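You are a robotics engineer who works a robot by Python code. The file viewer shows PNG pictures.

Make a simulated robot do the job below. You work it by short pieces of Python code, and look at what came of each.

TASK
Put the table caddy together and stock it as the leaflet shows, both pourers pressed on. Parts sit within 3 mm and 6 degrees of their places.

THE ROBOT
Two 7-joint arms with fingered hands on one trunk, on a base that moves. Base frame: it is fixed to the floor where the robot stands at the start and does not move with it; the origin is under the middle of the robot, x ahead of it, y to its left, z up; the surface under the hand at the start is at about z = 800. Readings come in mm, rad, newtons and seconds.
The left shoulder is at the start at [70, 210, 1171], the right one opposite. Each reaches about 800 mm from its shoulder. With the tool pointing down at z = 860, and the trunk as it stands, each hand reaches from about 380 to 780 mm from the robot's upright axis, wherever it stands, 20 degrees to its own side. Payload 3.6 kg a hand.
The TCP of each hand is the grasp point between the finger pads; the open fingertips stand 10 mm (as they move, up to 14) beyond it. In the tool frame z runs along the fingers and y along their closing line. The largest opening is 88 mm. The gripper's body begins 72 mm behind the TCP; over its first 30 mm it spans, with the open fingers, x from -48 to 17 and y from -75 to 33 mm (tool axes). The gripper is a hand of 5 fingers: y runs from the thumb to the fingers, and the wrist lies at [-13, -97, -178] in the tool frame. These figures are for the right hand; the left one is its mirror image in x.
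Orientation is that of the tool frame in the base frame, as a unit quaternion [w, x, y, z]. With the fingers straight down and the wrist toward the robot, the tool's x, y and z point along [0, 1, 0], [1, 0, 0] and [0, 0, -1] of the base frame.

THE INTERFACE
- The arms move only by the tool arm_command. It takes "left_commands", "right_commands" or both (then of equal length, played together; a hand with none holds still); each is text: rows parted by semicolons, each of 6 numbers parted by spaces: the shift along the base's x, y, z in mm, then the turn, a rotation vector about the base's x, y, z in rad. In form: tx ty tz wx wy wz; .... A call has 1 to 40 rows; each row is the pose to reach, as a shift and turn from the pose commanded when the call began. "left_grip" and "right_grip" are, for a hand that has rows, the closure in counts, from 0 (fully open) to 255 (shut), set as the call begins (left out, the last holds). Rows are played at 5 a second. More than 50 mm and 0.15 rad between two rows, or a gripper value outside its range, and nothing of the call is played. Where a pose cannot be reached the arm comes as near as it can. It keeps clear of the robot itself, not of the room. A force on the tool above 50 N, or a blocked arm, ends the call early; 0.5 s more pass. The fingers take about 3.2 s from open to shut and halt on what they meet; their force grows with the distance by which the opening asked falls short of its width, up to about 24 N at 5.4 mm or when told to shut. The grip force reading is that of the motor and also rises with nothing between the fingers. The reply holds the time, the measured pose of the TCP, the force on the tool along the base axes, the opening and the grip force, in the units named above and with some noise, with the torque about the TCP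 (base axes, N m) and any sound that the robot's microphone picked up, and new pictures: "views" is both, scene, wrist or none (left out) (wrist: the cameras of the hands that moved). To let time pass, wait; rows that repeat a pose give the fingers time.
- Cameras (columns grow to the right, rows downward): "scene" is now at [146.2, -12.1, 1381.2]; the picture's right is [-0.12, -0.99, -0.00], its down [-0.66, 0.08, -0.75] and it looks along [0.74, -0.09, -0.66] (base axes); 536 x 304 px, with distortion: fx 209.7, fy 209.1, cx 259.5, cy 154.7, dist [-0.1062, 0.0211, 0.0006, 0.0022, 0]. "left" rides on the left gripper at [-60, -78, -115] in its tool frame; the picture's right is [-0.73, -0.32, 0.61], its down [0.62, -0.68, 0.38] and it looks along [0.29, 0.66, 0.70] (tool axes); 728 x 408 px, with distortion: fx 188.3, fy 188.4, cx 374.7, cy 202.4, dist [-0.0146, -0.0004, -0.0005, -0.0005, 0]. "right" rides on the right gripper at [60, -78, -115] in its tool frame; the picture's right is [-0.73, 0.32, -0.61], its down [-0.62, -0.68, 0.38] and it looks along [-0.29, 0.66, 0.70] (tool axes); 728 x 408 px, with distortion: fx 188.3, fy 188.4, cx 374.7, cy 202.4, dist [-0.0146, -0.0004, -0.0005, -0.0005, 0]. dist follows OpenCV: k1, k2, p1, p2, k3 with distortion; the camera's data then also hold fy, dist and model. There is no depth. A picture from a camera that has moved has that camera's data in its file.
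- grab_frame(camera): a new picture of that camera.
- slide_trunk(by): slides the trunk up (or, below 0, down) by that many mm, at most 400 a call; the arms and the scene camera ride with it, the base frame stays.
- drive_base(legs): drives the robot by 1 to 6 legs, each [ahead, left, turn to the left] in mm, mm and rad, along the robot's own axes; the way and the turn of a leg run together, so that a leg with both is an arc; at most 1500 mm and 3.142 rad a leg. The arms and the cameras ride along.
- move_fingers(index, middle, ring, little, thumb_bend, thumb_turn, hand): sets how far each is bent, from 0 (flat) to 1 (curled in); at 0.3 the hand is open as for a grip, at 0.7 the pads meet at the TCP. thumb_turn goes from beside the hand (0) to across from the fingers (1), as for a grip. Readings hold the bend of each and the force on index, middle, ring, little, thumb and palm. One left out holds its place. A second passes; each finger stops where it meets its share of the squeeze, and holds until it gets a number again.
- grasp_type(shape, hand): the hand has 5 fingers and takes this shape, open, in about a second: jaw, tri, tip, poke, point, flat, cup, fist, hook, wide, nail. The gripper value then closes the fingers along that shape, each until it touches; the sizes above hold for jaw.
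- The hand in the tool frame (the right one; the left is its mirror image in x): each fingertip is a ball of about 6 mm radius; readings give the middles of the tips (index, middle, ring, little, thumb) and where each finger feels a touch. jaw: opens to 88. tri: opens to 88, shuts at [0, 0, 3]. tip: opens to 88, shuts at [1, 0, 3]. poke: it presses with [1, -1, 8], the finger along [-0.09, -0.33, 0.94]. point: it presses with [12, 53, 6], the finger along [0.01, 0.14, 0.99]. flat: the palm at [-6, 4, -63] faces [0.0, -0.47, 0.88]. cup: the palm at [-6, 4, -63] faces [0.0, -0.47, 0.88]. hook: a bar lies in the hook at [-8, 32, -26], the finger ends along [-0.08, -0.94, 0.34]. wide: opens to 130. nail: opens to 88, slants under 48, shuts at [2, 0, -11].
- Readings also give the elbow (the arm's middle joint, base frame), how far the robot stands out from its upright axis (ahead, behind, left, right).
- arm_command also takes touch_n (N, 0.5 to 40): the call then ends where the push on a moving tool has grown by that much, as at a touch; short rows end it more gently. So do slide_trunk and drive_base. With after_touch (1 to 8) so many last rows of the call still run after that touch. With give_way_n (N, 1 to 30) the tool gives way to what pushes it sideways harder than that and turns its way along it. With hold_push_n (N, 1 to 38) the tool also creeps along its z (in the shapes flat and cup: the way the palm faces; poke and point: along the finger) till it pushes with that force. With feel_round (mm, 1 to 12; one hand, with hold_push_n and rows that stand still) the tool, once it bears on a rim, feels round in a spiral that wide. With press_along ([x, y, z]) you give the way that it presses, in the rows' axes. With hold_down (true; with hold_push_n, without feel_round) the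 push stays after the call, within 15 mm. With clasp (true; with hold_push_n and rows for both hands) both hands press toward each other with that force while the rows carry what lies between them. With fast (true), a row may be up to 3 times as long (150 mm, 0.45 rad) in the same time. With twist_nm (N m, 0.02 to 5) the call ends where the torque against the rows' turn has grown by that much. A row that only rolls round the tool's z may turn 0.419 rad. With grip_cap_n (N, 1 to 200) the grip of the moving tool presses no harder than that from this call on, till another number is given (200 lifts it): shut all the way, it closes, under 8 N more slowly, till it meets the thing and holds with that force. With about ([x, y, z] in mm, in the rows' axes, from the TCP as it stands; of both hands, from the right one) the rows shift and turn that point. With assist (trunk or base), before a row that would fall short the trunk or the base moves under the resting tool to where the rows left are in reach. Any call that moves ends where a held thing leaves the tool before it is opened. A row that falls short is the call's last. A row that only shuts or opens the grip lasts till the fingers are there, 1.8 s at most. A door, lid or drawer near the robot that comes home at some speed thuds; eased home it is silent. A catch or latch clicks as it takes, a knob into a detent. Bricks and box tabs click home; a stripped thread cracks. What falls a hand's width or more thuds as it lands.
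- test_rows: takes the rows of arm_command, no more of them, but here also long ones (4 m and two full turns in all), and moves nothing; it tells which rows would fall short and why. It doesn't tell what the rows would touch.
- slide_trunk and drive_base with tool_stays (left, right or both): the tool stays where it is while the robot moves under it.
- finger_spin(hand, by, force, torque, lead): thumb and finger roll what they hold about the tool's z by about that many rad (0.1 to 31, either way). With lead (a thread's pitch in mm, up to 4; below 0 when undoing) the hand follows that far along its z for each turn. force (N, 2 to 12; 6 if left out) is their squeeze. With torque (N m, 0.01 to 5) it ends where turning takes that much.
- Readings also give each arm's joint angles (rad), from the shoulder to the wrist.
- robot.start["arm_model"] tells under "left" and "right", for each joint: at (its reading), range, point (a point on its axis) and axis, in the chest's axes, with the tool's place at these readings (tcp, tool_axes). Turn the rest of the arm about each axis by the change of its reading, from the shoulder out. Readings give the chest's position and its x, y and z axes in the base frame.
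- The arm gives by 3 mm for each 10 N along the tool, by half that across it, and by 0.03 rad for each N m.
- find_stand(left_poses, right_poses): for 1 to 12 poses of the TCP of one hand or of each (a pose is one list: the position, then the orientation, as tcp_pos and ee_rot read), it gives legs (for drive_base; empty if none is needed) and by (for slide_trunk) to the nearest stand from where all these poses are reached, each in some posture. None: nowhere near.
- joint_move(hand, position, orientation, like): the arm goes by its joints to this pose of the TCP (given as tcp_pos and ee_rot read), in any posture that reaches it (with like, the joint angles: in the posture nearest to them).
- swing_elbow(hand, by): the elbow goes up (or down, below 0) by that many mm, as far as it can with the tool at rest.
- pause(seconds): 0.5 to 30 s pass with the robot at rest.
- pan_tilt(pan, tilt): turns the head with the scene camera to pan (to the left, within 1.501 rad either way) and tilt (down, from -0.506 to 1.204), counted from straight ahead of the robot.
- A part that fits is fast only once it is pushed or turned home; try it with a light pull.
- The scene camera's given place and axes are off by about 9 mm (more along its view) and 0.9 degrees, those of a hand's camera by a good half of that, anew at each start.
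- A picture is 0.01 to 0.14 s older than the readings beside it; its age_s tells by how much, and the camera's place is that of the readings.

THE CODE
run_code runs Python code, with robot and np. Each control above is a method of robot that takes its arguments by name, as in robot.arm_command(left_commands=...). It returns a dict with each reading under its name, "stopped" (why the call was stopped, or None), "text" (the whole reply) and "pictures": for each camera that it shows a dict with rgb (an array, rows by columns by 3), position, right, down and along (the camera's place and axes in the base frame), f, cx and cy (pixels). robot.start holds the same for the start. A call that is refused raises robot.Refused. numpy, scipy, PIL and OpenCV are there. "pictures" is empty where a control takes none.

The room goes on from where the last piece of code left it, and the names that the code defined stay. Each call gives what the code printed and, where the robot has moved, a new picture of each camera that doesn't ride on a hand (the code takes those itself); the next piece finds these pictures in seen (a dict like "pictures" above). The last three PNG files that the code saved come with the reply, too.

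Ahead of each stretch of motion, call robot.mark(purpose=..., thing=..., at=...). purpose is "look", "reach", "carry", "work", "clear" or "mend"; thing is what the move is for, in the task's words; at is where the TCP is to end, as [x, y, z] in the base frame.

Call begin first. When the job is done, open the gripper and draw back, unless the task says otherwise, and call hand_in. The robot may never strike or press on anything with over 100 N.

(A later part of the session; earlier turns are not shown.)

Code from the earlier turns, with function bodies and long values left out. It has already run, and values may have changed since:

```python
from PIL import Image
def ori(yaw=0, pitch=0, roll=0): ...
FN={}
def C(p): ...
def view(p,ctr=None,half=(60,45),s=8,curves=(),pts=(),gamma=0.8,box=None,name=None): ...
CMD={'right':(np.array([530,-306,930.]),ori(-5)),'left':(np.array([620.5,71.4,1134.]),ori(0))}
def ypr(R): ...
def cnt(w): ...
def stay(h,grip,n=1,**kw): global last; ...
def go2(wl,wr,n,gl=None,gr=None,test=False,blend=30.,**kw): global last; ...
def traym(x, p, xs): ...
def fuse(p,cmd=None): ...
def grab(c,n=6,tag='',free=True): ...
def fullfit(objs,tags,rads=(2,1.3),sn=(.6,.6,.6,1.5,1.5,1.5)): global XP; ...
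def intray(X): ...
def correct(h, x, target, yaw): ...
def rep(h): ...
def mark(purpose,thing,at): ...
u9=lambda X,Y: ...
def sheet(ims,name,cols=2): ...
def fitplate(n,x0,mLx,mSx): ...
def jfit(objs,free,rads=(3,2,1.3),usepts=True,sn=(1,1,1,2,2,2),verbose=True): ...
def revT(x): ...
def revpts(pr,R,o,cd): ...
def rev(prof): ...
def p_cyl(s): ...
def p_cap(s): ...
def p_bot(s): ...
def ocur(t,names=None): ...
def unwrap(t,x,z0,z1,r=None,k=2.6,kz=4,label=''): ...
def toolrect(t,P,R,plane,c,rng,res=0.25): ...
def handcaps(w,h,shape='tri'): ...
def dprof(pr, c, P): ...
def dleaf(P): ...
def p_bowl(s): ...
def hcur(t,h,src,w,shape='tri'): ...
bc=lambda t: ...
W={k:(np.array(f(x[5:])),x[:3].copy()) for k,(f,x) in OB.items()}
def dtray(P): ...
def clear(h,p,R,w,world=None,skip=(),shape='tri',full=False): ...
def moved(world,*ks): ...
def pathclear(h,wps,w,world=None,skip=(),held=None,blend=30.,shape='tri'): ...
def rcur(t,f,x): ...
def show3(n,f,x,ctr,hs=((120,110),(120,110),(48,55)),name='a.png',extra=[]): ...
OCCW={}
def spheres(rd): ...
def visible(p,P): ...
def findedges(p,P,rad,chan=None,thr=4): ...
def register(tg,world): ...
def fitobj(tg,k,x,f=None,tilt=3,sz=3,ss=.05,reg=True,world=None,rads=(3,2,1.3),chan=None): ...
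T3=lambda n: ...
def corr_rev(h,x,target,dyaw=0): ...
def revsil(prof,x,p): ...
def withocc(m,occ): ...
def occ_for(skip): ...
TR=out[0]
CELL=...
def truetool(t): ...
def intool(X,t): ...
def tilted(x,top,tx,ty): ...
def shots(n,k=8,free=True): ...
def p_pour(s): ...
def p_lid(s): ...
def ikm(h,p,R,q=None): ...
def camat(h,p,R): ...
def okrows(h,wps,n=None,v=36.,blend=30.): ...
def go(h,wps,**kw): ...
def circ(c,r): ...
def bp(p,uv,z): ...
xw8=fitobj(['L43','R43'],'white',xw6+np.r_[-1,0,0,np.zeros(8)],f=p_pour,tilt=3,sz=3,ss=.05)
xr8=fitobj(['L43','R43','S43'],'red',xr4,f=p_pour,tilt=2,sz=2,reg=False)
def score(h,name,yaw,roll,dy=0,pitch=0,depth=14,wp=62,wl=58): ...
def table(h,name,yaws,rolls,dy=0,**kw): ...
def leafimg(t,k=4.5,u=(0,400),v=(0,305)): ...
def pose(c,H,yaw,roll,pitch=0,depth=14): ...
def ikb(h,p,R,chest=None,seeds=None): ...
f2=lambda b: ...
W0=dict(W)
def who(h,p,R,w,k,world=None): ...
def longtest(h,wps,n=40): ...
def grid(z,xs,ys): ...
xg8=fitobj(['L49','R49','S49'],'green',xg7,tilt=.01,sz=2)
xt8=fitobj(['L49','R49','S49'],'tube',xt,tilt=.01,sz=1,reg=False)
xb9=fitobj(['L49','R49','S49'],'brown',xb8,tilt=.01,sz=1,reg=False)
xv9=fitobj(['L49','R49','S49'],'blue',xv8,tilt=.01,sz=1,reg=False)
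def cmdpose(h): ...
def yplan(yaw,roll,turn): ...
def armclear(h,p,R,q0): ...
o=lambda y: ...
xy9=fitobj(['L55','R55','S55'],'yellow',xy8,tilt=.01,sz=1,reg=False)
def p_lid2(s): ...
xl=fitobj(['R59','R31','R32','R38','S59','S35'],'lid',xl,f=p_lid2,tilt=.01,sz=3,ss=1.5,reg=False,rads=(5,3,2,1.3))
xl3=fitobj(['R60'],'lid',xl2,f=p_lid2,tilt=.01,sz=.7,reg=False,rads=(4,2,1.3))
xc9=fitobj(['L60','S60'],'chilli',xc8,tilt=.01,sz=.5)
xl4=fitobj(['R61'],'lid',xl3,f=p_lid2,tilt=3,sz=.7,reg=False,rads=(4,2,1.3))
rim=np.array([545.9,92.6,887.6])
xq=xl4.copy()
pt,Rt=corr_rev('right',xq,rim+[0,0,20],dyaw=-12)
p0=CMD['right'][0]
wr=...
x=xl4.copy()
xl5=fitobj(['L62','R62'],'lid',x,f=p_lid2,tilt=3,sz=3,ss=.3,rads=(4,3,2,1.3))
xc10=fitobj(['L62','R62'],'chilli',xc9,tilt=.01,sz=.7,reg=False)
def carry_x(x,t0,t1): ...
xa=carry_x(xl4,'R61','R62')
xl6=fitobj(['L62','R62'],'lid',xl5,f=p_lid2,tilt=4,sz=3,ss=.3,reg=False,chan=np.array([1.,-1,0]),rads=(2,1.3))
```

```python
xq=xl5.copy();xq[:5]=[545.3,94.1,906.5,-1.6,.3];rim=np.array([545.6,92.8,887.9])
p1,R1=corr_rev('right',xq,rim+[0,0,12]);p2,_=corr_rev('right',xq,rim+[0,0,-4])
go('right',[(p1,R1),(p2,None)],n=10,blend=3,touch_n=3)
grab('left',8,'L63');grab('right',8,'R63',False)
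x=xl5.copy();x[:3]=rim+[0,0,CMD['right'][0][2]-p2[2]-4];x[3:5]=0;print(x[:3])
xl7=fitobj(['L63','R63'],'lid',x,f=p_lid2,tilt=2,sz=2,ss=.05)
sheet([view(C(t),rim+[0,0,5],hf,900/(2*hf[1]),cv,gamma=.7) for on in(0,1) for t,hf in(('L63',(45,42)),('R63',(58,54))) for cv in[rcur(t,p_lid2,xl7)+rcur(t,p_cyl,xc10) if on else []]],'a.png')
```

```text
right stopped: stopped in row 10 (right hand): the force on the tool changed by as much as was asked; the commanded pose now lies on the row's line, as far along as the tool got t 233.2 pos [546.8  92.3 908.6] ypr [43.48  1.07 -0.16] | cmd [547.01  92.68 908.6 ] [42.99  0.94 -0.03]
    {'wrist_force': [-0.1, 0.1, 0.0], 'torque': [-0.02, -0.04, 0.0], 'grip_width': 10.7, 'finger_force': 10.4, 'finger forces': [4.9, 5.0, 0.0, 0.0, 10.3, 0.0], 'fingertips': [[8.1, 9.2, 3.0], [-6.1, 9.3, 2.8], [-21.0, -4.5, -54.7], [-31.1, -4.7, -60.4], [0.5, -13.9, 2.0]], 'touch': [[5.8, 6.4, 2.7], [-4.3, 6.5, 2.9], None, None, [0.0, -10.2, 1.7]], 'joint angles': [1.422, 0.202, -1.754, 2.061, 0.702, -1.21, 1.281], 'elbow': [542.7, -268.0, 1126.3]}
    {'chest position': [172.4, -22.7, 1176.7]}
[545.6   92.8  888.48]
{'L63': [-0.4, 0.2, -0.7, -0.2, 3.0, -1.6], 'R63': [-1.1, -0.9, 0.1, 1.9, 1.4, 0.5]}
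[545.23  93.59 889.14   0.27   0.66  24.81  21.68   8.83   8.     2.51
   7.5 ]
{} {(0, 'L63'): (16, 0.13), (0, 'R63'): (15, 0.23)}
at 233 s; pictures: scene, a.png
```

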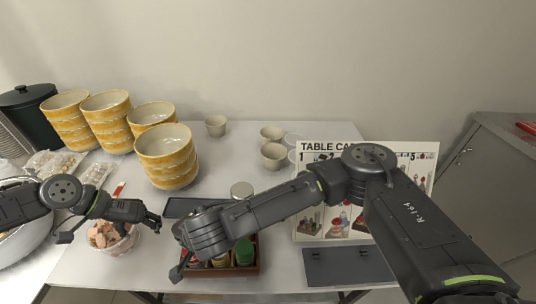

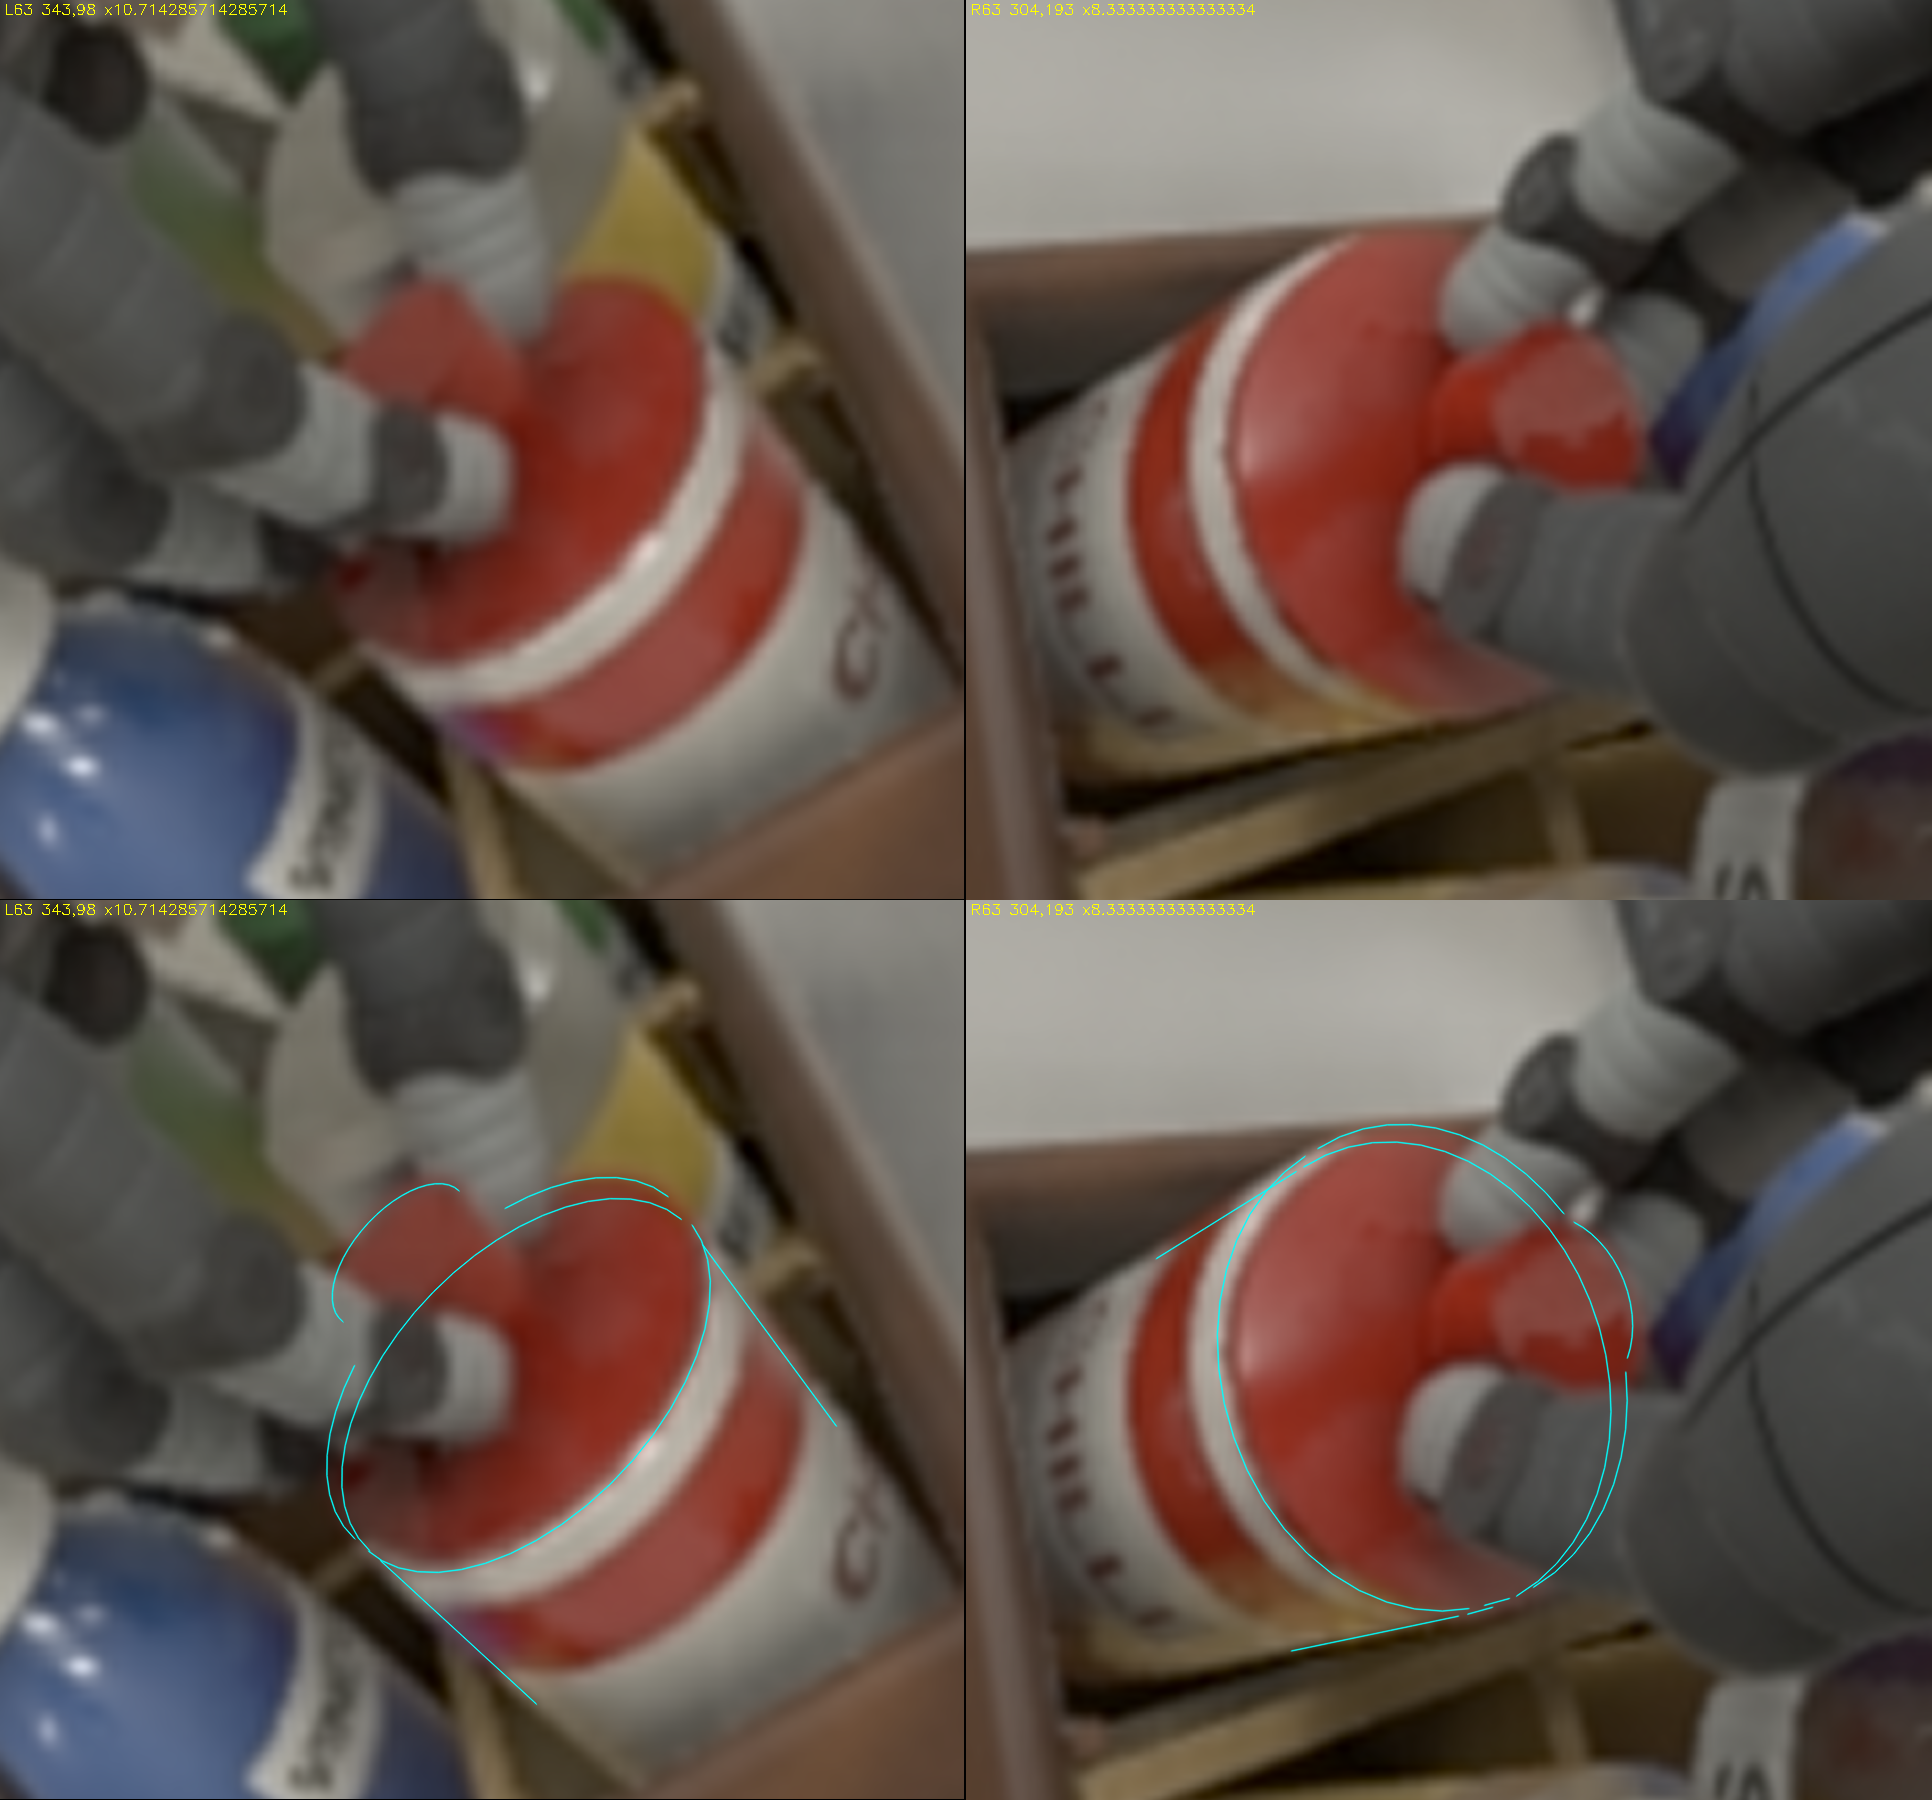

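```python
p0=CMD['right'][0];W['lid']=(W['lid'][0],np.array([545.4,93.,888.5]))
wr=[(p0+[0,0,30],None),([490,70,945],ori(55)),([465,-40,940],ori(72)),([460,-130,925],ori(75))]
print(okrows('right',wr),pathclear('right',wr,34,blend=15))
mark('clear','chilli pot lid',wr[-1][0])
stay('right',cnt(34))
```

```text
(False, 'right hand would fall short: row 8, 9, 10, 11, 12 (row 8: joint 4 at its end (1 is at the shoulder); short by 19.0 mm and 0.035 rad; the last pose is in reach with the tr') {'blue': 19.2, 'chilli': 11.9, 'yellow': 21.5, 'white': 15.7, 'lid': 7.3}
right stopped: None t 235.0 pos [546.6  92.4 908.5] ypr [43.59  0.96 -0.21] | cmd [547.01  92.68 908.6 ] [42.99  0.94 -0.03]
    {'wrist_force': [0.3, 0.6, 0.0], 'mean force': [0.29, 0.12, 0.32], 'torque': [0.0, -0.01, -0.02], 'grip_width': 33.9, 'finger_force': 0.0, 'finger forces': [0.0, 0.0, 0.0, 0.0, 0.0, 0.0], 'fingertips': [[6.7, 23.3, 4.3], [-7.2, 23.2, 3.8], [-20.9, -5.5, -47.1], [-30.6, -7.5, -52.3], [-0.8, -23.8, 2.1]], 'joint angles': [1.422, 0.202, -1.754, 2.061, 0.702, -1.21, 1.281], 'elbow': [542.7, -268.0, 1126.3]}
    {'chest position': [172.4, -22.6, 1176.8]}
at 235 s; pictures: scene
```

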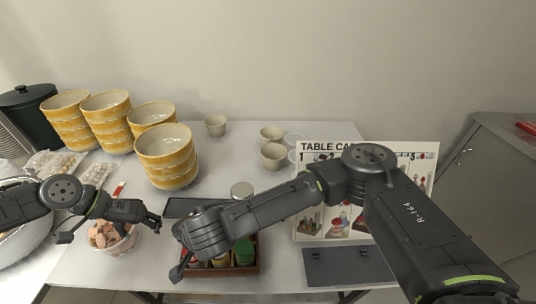

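```python
wr=[(p0+[0,0,32],None),([495,75,948],ori(52)),([484,-30,950],ori(72)),([495,-200,955],ori(82))]
print(okrows('right',wr,blend=18),pathclear('right',wr,34,blend=18))
mark('clear','chilli pot lid',wr[-1][0])
go('right',wr,v=34,blend=18)
shots(64,k=12)
tg=['L64','R64','S64'];register(tg,W);FIN={}
for k,x in(('green',xg8),('yellow',xy9),('chilli',xc10),('tube',xt8),('brown',xb9),('blue',xv9)):
    print(k);x=x.copy();x[3:5]=0;FIN[k]=fitobj(tg,k,x,tilt=.01,sz=1,reg=False)
for k,x,f in(('lid',xl7,p_lid2),('red',xr8,p_pour),('white',xw8,p_pour)):
    print(k);FIN[k]=fitobj(tg,k,x,f=f,tilt=2,sz=1.5,reg=False)
for k,c in(('lid','chilli'),('red','brown'),('white','blue')): print(k,intray(FIN[k][:3])-intray(CELL[c]))
ctr=np.array([573,27,890.])
sheet([view(C('L64'),ctr,(110,95),4.5,gamma=.75),view(C('R64'),ctr,(80,70),6,gamma=.75),view(C('S64'),ctr,(55,55),8,gamma=.8)],'a.png')
```

```text
(True, 'every row is in reach') {'blue': 19.3, 'chilli': 12.1, 'yellow': 21.6, 'white': 15.8, 'lid': 7.3}
right stopped: None t 239.1 pos [ 495.5 -200.4  954.9] ypr [82.2   0.24 -0.21] | cmd [ 495. -200.  955.] [82. -0.  0.]
    {'wrist_force': [-1.0, -0.4, -0.4], 'torque': [0.0, -0.01, 0.01], 'grip_width': 33.9, 'finger_force': 0.0, 'finger forces': [0.0, 0.0, 0.0, 0.0, 0.0, 0.0], 'fingertips': [[6.7, 23.3, 4.3], [-7.2, 23.2, 3.8], [-21.0, -6.4, -47.6], [-30.6, -7.5, -52.3], [-0.8, -23.8, 2.1]], 'joint angles': [1.784, 1.388, -1.984, 2.429, 1.752, -0.82, -0.534], 'elbow': [324.5, -528.5, 1182.8]}
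    {'chest position': [172.4, -25.5, 1178.0]}
{'L64': [-0.6, -0.2, -0.1, -0.1, 1.7, -2.1], 'R64': [0.5, -0.3, -0.5, 1.0, 0.7, 0.6], 'S64': [-0.2, -0.3, 0.2, -0.2, -1.0, -0.8]}
green
[536.91 -34.47 807.54   0.     0.    23.2   91.04  22.92  19.21]
{} {(0, 'L64'): (43, 0.44), (0, 'R64'): (36, 0.32), (0, 'S64'): (40, 0.21)}
off cell [-0.73 -0.49  2.74]
yellow
[539.47  29.36 807.77   0.     0.    23.11  91.09  23.27  17.71]
{} {(0, 'L64'): (43, 0.13), (0, 'R64'): (45, 0.3), (0, 'S64'): (49, 0.19)}
off cell [-1.99 -0.31  2.97]
chilli
[544.68  92.07 808.67   0.     0.    24.68  79.46]
{} {(0, 'L64'): (12, 0.62), (0, 'R64'): (7, 0.35), (0, 'S64'): (8, 0.26)}
off cell [-0.54 -1.1   3.87]
tube
[599.99 -38.9  805.79  -0.     0.    24.83 235.67  25.18  35.71]
{} {(0, 'L64'): (87, 0.1), (0, 'R64'): (41, 0.71), (0, 'S64'): (127, 0.15)}
off cell [-1.5  -1.14  0.99]
brown
[605.81  24.01 807.67  -0.     0.    25.05 117.59  10.32  73.79  20.41
  91.69 102.98]
{} {(0, 'L64'): (17, 0.43), (0, 'R64'): (18, 0.15), (0, 'S64'): (31, 0.34)}
off cell [ 0.55 -1.69  2.87]
blue
[609.89  88.41 805.91   0.     0.    25.19 117.81  10.45  75.44  20.35
  92.27 103.84]
{} {(0, 'L64'): (18, 0.19), (0, 'R64'): (15, 0.78), (0, 'S64'): (28, 0.41)}
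off cell [ 0.77 -0.86  1.11]
lid
[545.19  92.51 888.99   0.05  -0.59  24.83  21.67   8.82   8.     2.52
   7.5 ]
{} {(0, 'L64'): (44, 0.12), (0, 'R64'): (51, 0.13), (0, 'S64'): (25, 0.48)}
red
[605.6   24.04 911.39   1.14   0.79  14.44  35.27  17.15   4.58  24.42
   2.79]
{} {(0, 'L64'): (75, 0.38), (0, 'R64'): (38, 0.27), (0, 'S64'): (72, 0.69)}
white
[609.98  89.09 912.38  -1.21  -0.76  14.75  35.69  17.     4.72  24.42
   2.99]
{} {(0, 'L64'): (77, 0.23), (0, 'R64'): (66, 0.22), (0, 'S64'): (72, 0.41)}
lid [-0.06 -0.64 84.19]
red [  0.33  -1.67 106.59]
white [  0.82  -0.17 107.58]
at 239 s; pictures: scene, a.png
```

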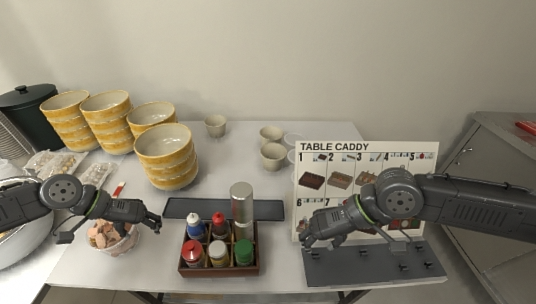

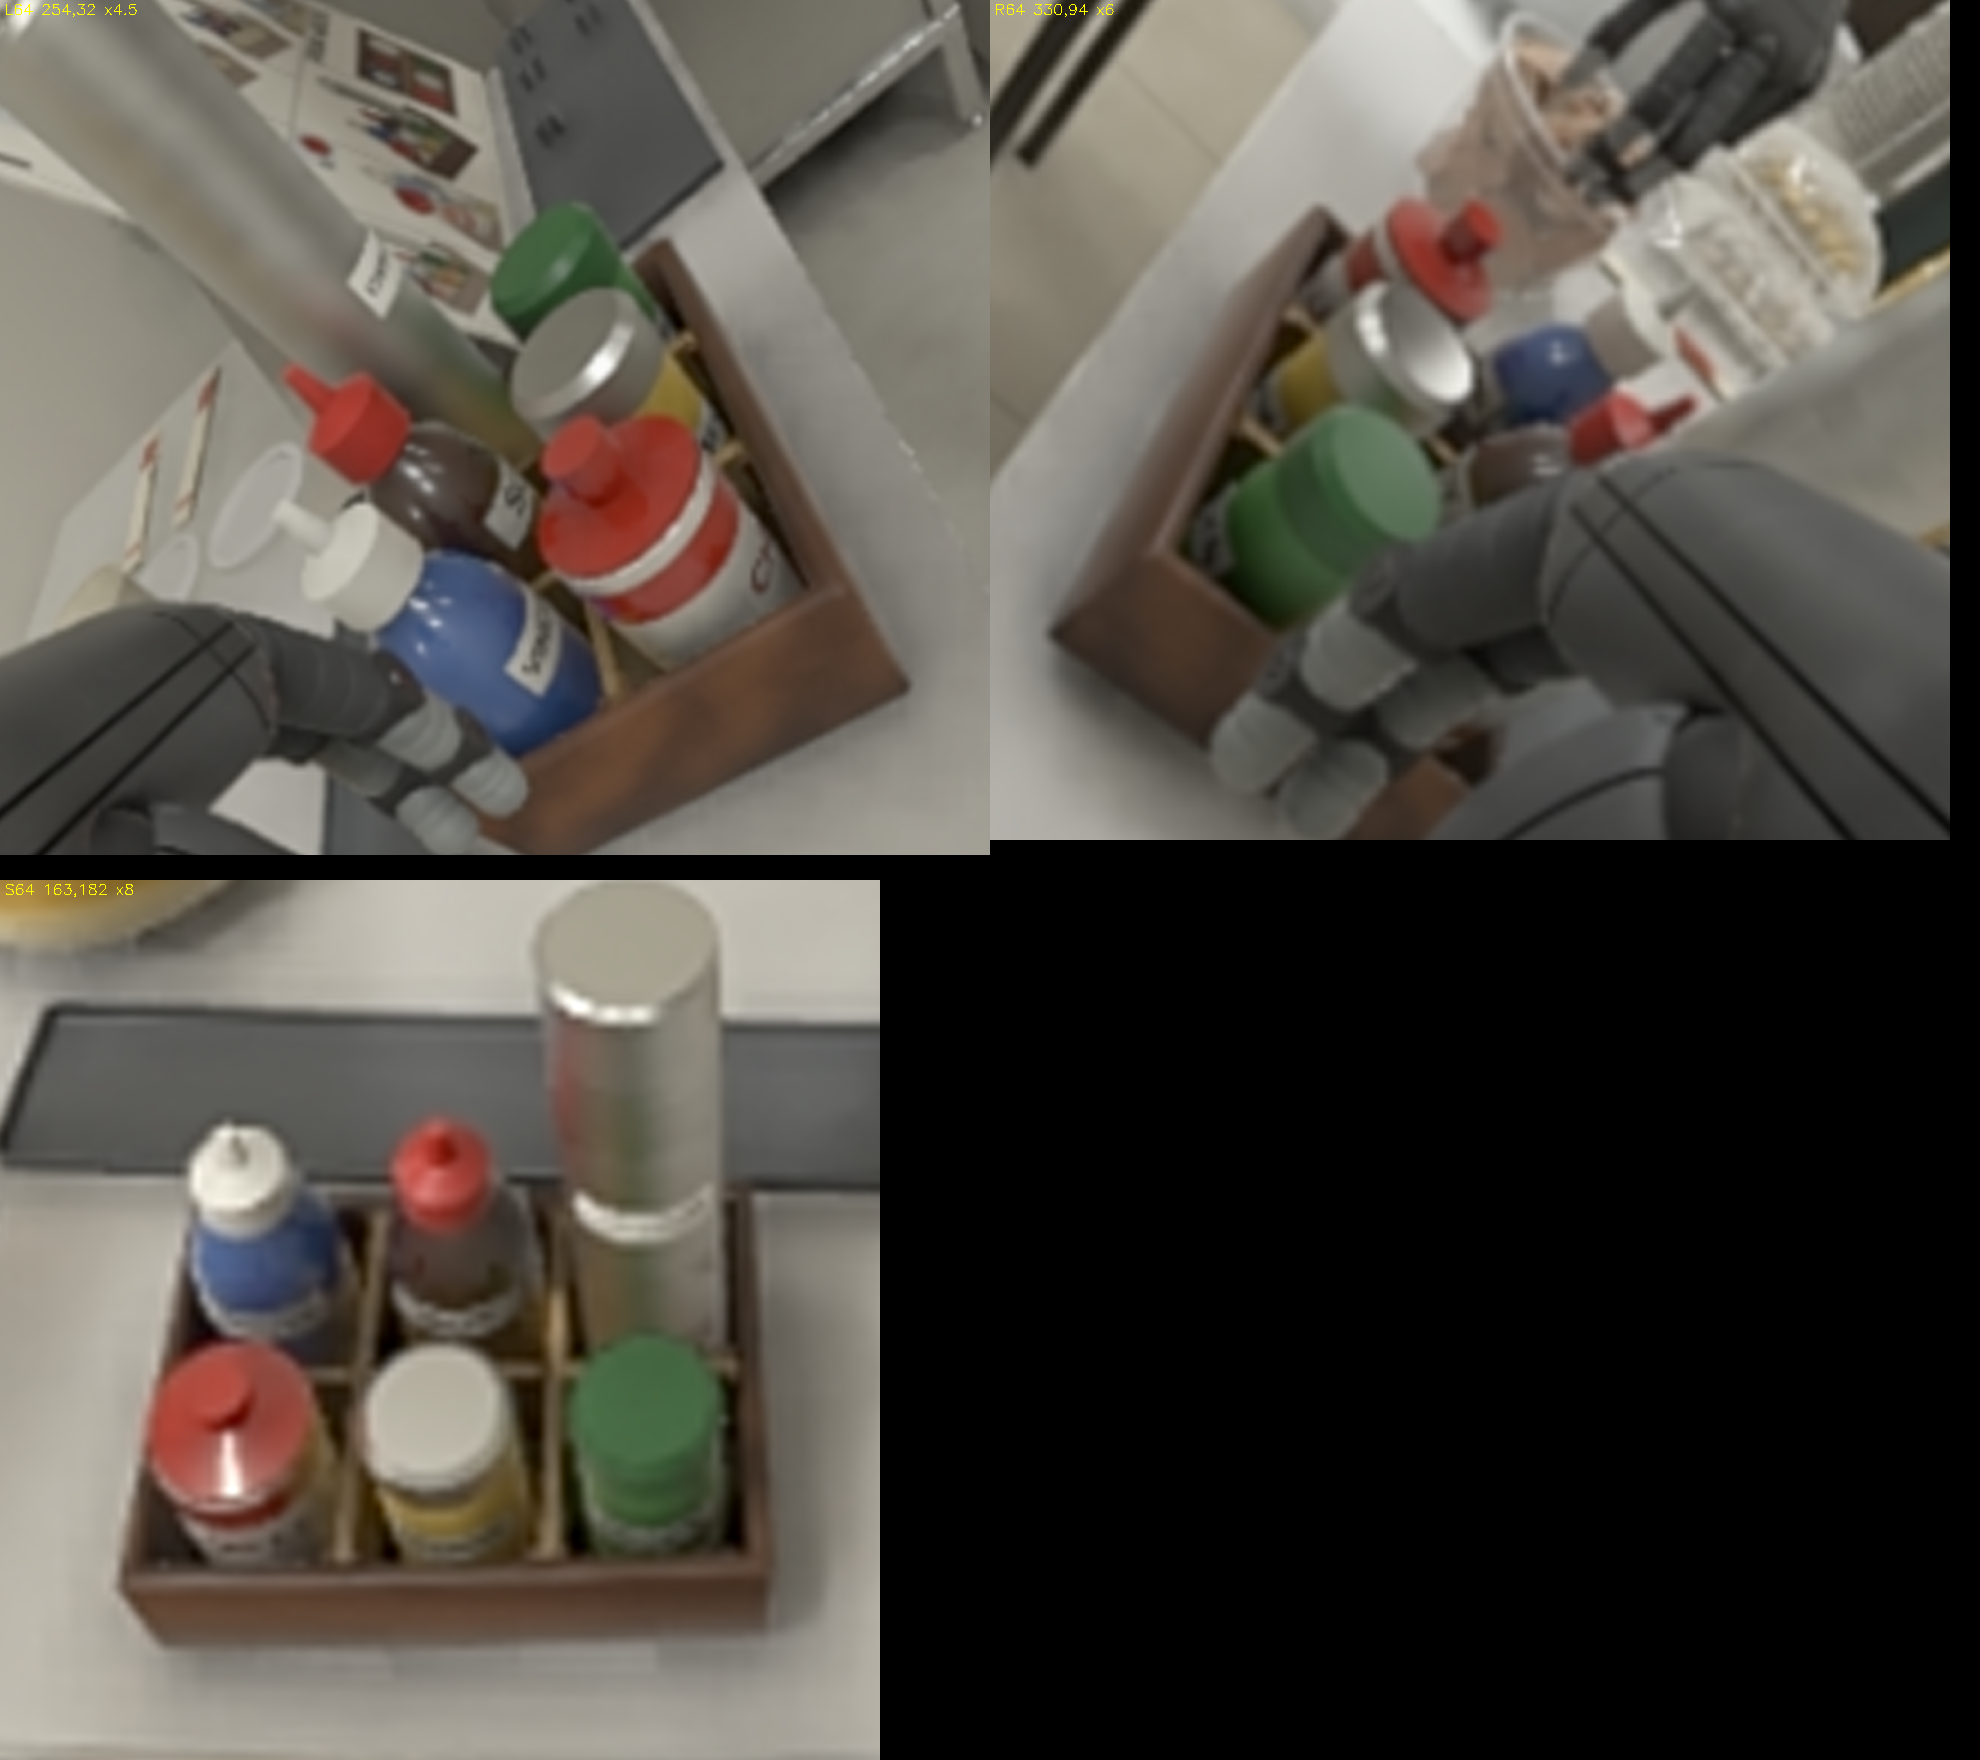

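```python
sets={'yellow':['L57','L58','L59','L60','L64','R55','R64','S55','S60','S64','R62','R63'],'green':['L49','R49','S49','L52','L53','L57','L60','R55','R64','S64'],
'brown':['L57','L58','L60','R46','R47','R48','R43','L52','S49','S55','S64','L50','R62'],'tube':['L49','R49','S49','L57','L60','R55','S55','S64','L50','R62'],'blue':['L49','S49','L60','L64','S55','S64','R46','R47','L52']}
for k,tg in sets.items():
    print(k);FIN[k]=fitobj(tg,k,FIN[k],tilt=.01,sz=1,reg=False,rads=(2,1.3))
FIN['red']=fitobj(['L57','L58','L60','R46','R47','R48','R43','L52','L53','S64','R62'],'red',FIN['red'],f=p_pour,tilt=2,sz=1.5,reg=False,rads=(2,1.3));print(intray(FIN['red'][:3])-intray(CELL['brown']))
Image.fromarray(np.vstack([unwrap('L64',FIN['blue'],45,80,kz=3,label='vinegar'),unwrap('L64',FIN['brown'],45,80,kz=3,label='soy'),unwrap('L64',FIN['tube'],105,145,kz=3,label='tube'),unwrap('R55',FIN['tube'],105,145,kz=3,label='tube'),unwrap('L59',FIN['yellow'],25,60,kz=3,label='sesame'),unwrap('L59',FIN['green'],25,60,kz=3,label='picks'),unwrap('R64',FIN['green'],25,60,kz=3,label='picks'),unwrap('R63',FIN['chilli'],25,60,kz=3,label='chilli')])).save('b.png')
sheet([view(C(t),box=(0,0,536,304),s=3,gamma=.8) for t in('S1','S64')],'a.png',1)
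```

```text
yellow
[539.9   29.55 807.81   0.    -0.    23.13  91.09  23.3   17.71]
{} {(0, 'L57'): (50, 0.17), (0, 'L58'): (52, 0.17), (0, 'L59'): (53, 0.46), (0, 'L60'): (43, 0.21), (0, 'L64'): (44, 0.3), (0, 'R55'): (37, 0.21), (0, 'R64'): (45, 0.22), (0, 'S55'): (49, 0.33), (0, 'S60'): (50, 0.1), (0, 'S64'): (48, 0.15), (0, 'R62'): (53, 0.17), (0, 'R63'): (51, 0.11)}
off cell [-1.57 -0.09  3.01]
green
[537.71 -34.71 807.8    0.    -0.    23.23  91.04  22.94  19.21]
{} {(0, 'L49'): (42, 0.32), (0, 'R49'): (53, 0.28), (0, 'S49'): (45, 0.39), (0, 'L52'): (46, 0.28), (0, 'L53'): (36, 0.6), (0, 'L57'): (48, 0.31), (0, 'L60'): (44, 0.54), (0, 'R55'): (50, 0.26), (0, 'R64'): (35, 0.31), (0, 'S64'): (45, 0.2)}
off cell [ 0.08 -0.67  3.  ]
brown
[606.5   23.61 806.3   -0.     0.    25.07 117.59  10.32  73.79  20.41
  91.68 102.98]
{} {(0, 'L57'): (10, 0.55), (0, 'L58'): (8, 0.53), (0, 'L60'): (17, 0.49), (0, 'R46'): (35, 0.53), (0, 'R47'): (17, 0.19), (0, 'R48'): (13, 0.24), (0, 'R43'): (18, 0.33), (0, 'L52'): (19, 0.17), (0, 'S49'): (24, 0.45), (0, 'S55'): (33, 0.35), (0, 'S64'): (31, 0.48), (0, 'L50'): (11, 0.51), (0, 'R62'): (14, 0.49)}
off cell [ 1.26 -2.05  1.5 ]
tube
[601.15 -39.58 805.78  -0.     0.    24.88 235.67  25.24  35.72]
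{} {(0, 'L49'): (34, 0.34), (0, 'R49'): (88, 0.23), (0, 'S49'): (119, 0.33), (0, 'L57'): (91, 0.16), (0, 'L60'): (85, 0.37), (0, 'R55'): (84, 0.34), (0, 'S55'): (122, 0.16), (0, 'S64'): (126, 0.3), (0, 'L50'): (25, 0.35), (0, 'R62'): (3, 0.33)}
off cell [-0.3  -1.74  0.98]
blue
[610.57  89.59 807.29  -0.     0.    25.28 117.81  10.45  75.45  20.35
  92.27 103.84]
{} {(0, 'L49'): (37, 0.29), (0, 'S49'): (28, 0.13), (0, 'L60'): (17, 0.5), (0, 'L64'): (17, 0.71), (0, 'S55'): (33, 0.41), (0, 'S64'): (33, 0.28), (0, 'R46'): (27, 0.12), (0, 'R47'): (21, 0.17), (0, 'L52'): (10, 0.5)}
off cell [1.38 0.36 2.49]
[606.46  23.88 912.31   0.25   1.    14.43  35.25  17.13   4.56  24.4
   2.8 ]
{} {(0, 'L57'): (60, 0.11), (0, 'L58'): (60, 0.41), (0, 'L60'): (64, 0.56), (0, 'R46'): (81, 0.27), (0, 'R47'): (61, 0.17), (0, 'R48'): (54, 0.25), (0, 'R43'): (57, 0.43), (0, 'L52'): (53, 0.36), (0, 'L53'): (39, 0.43), (0, 'S64'): (60, 0.29), (0, 'R62'): (83, 0.18)}
[  1.2   -1.77 107.51]
at 239 s; pictures: b.png, a.png
```

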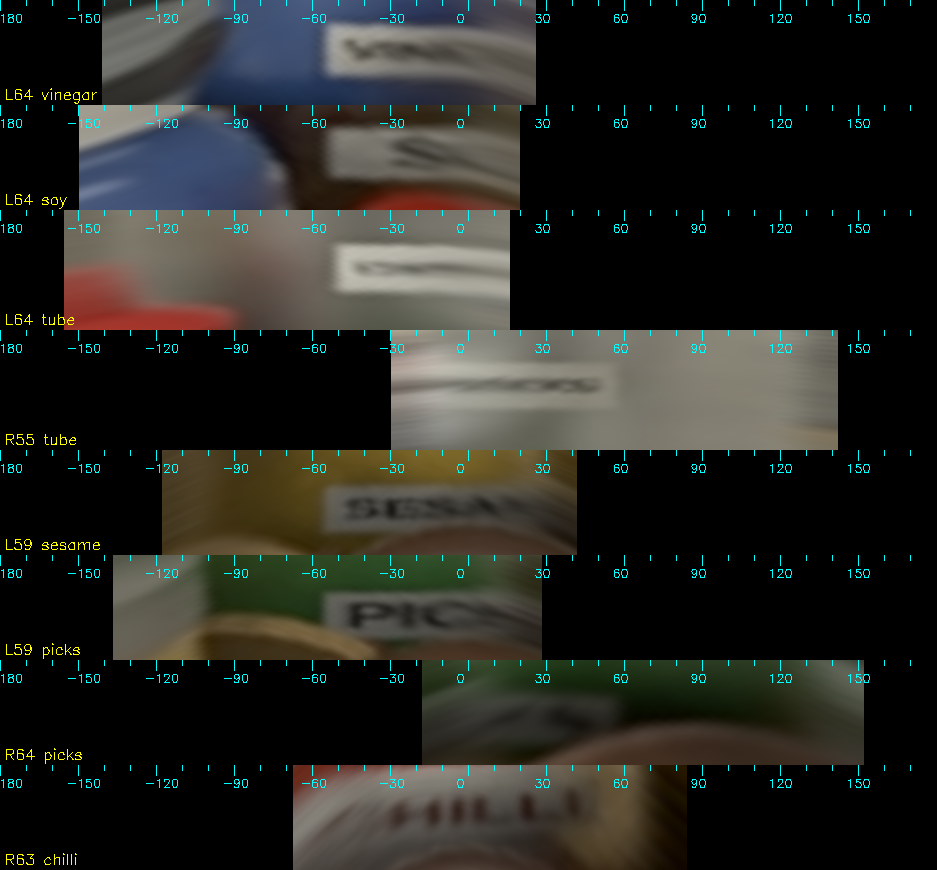

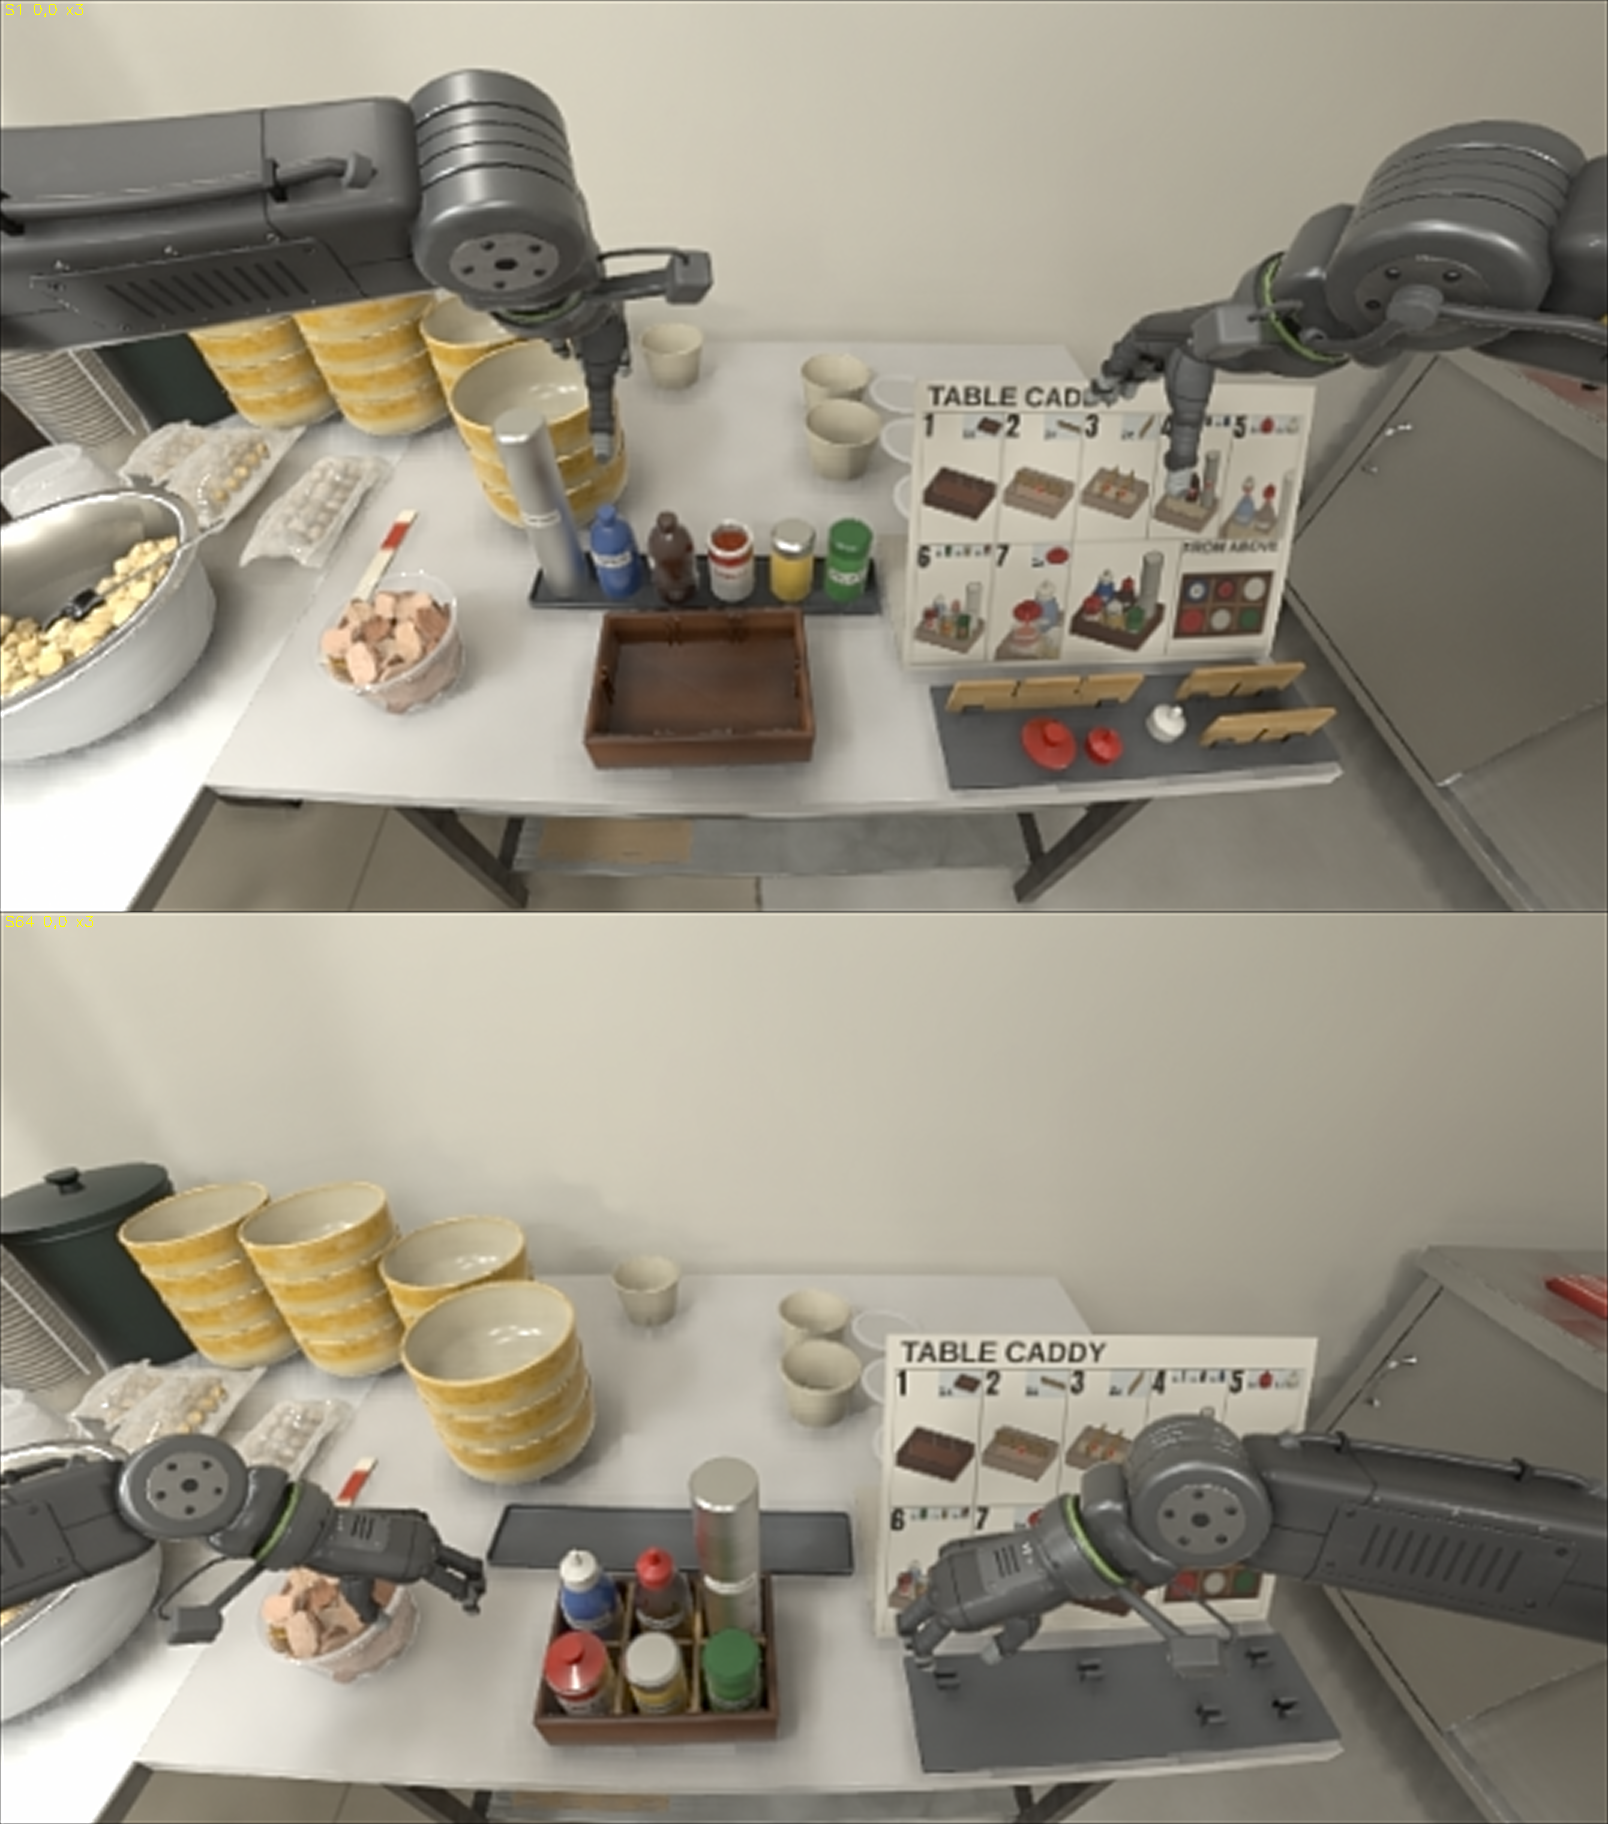

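```python
A=[];b=[]
OCCW.clear();OCCW.update({k:v for k,v in W.items() if k in('tube','white')})
for t in ['R46','R47','R48','S38','S49','S55','S57','S60','S64','R43','R41','R62','R63','L57','L58','L59','L38','L49','L60','L64','L52','L53','R55','R57','R64']:
    x=FIN['red'].copy();x[3:5]=0
    d=x[:3]-C(t)['position'];n=np.array([-d[1],d[0]]);n/=np.linalg.norm(n)
    try: y,=jfit([dict(model=rev(p_pour),x=x,sig=[3,3,2,.01,.01]+[.3]*6,tags=[t],chan=np.array([1.,-1,0]))],[],rads=(2.5,1.5),verbose=False)
    except Exception as e: print(t,e);continue
    v=n@(y[:2]-CELL['brown'][:2]);A.append(n);b.append(v);print(t,n.round(2),round(v,2),int(np.linalg.norm(d)))
A=np.array(A);b=np.array(b);s=np.linalg.lstsq(A,b,rcond=None)[0];print(s,np.linalg.norm(s),(b-A@s).std())
```

```text
R46 [-0.12  0.99] -1.75 228
R47 [-0.12  0.99] -1.84 199
R48 [-0.13  0.99] -2.16 201
S38 [-0.08  1.  ] -1.46 593
S49 [-0.08  1.  ] -1.5 595
S55 [-0.22  0.97] -2.11 568
S57 [-0.22  0.98] -1.39 570
S60 [-0.22  0.98] -1.34 570
S64 [-0.22  0.98] -1.43 570
R43 [0.71 0.7 ] -0.19 189
R41 [0.72 0.7 ] -0.05 186
R62 [0.37 0.93] -1.19 217
R63 [0.35 0.94] -1.27 205
L57 [0.48 0.87] -0.88 227
L58 [0.48 0.88] -0.92 200
L59 [0.49 0.87] -0.52 201
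L38 [1.   0.04] 1.37 280
L49 [1.   0.04] 1.61 281
L60 [0.93 0.37] -0.15 299
L64 [0.93 0.37] -0.53 300
L52 [-0.83  0.55] -2.02 185
L53 [-0.84  0.54] -2.74 146
R55 [-0.84  0.54] -2.96 419
R57 [-0.84  0.54] -3.43 419
R64 [-0.85  0.53] -2.62 382
[ 1.49 -1.73] 2.2894934664972646 0.5132873120949796
at 239 s; pictures: none, as the robot has not moved
```

```python
print(TR)
FN0={k:v.copy() for k,v in FN.items()}
tg=['R46','R47','R43','R62','L57','L58','L49','L60','L52','R55','S49','S64','L50']
def worldat(t):
    n=int(t[1:]);w=dict(W)
    if n<46:w['green']=W0['green']
    if n<52:w['yellow']=W0['yellow']
    if n<57:w['chilli']=W0['chilli']
    if n<62:w.pop('lid')
    w.pop('bowls');return w
_vis=visible
def visible(p,P):
    OCCW.clear();OCCW.update({k:v for k,v in worldat(p['tag']).items() if not(k=='red' and P[:,2].min()>905)});return _vis(p,P)
x=FIN['red'].copy();x[3:5]=0
TR2,xr9=jfit([dict(model=traym,x=TR,sig=[2]*8,tags=tg),dict(model=rev(p_pour),x=x,sig=[3,3,2,.01,.01]+[.2]*6,tags=[t for t in tg if t!='L50'])],tg,rads=(2,1.3),sn=(.8,.8,.8,2,2,2),verbose=False)
visible=_vis
print(TR2,xr9[:3]);a=np.radians(TR2[2]);d=xr9[:2]-TR2[:2];print(np.array([[np.cos(a),np.sin(a)],[-np.sin(a),np.cos(a)]])@d-[32,0])
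```

```text
[573.42  27.64  -3.43  69.39 101.26 798.05 853.35   7.39]
[573.69  26.95  -3.47  69.13 100.94 796.48 853.55   7.02] [607.01  23.26 912.1 ]
[ 1.49 -1.66]
at 239 s; pictures: none, as the robot has not moved
```

```python
wl=[([575,265,1000],ori(-75))];wr=[([500,-290,985],ori(75))]
print(okrows('left',wl,n=7),okrows('right',wr,n=7),pathclear('right',wr,88),pathclear('left',wl,88))
assert okrows('left',wl,n=7)[0] and okrows('right',wr,n=7)[0]
mark('clear','table caddy',wl[-1][0])
go2(wl,wr,7,gl=cnt(80),gr=cnt(80))
shots(65)
register(['S65','L65','R65'],W)
sheet([view(C('S65'),ctr,(55,55),8,[c for k,f in(('green',p_cap),('yellow',p_cap),('tube',p_cap),('lid',p_lid2),('red',p_pour),('white',p_pour)) for c in rcur('S65',f,FIN[k])],gamma=.8),view(C('L65'),ctr,(70,62),7,gamma=.75)],'a.png')
```

```text
(True, 'every row is in reach') (True, 'every row is in reach') {} {}
left stopped: None t 241.1 pos [ 575.5  265.1 1001.5] ypr [-74.26   0.7    0.02] | cmd [ 575.  265. 1000.] [-75.  -0.   0.]
    {'wrist_force': [0.1, 0.2, 0.8], 'torque': [0.02, -0.01, 0.03], 'grip_width': 80.0, 'finger_force': 0.0, 'finger forces': [0.0, 0.0, 0.0, 0.0, 0.0, 0.0], 'fingertips': [[-7.3, 45.5, 4.0], [7.3, 46.3, 3.1], [20.8, -6.0, -45.8], [30.3, -7.1, -51.8], [0.1, -47.1, 2.0]], 'joint angles': [1.915, 1.484, -1.934, 2.032, 2.08, -1.079, -0.89], 'elbow': [293.6, 490.5, 1186.7]}
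    {'chest position': [172.0, -25.5, 1178.0]}
right stopped: None t 241.1 pos [ 500.2 -290.1  985.5] ypr [75.3   0.26 -0.2 ] | cmd [ 500. -290.  985.] [75. -0.  0.]
    {'wrist_force': [-0.4, -1.5, 0.4], 'torque': [-0.02, 0.01, 0.02], 'grip_width': 78.9, 'finger_force': 0.1, 'finger forces': [0.0, 0.0, 0.0, 0.0, 0.1, 0.1], 'fingertips': [[5.9, 46.0, 3.2], [-7.2, 46.5, 3.4], [-21.0, -6.4, -47.6], [-30.6, -7.5, -52.3], [0.5, -47.4, 1.8]], 'joint angles': [1.826, 1.676, -1.868, 2.332, 1.955, -1.056, -0.775], 'elbow': [237.8, -540.9, 1166.9]}
    {'chest position': [172.0, -25.5, 1178.0]}
{'S65': [-0.2, -0.1, 0.2, -0.2, -1.2, -1.0], 'L65': [0.2, -0.4, -0.5, 1.1, 0.9, 0.7], 'R65': [0.3, -0.1, -0.0, 1.4, -0.1, 0.9]}
at 241 s; pictures: scene, a.png
```

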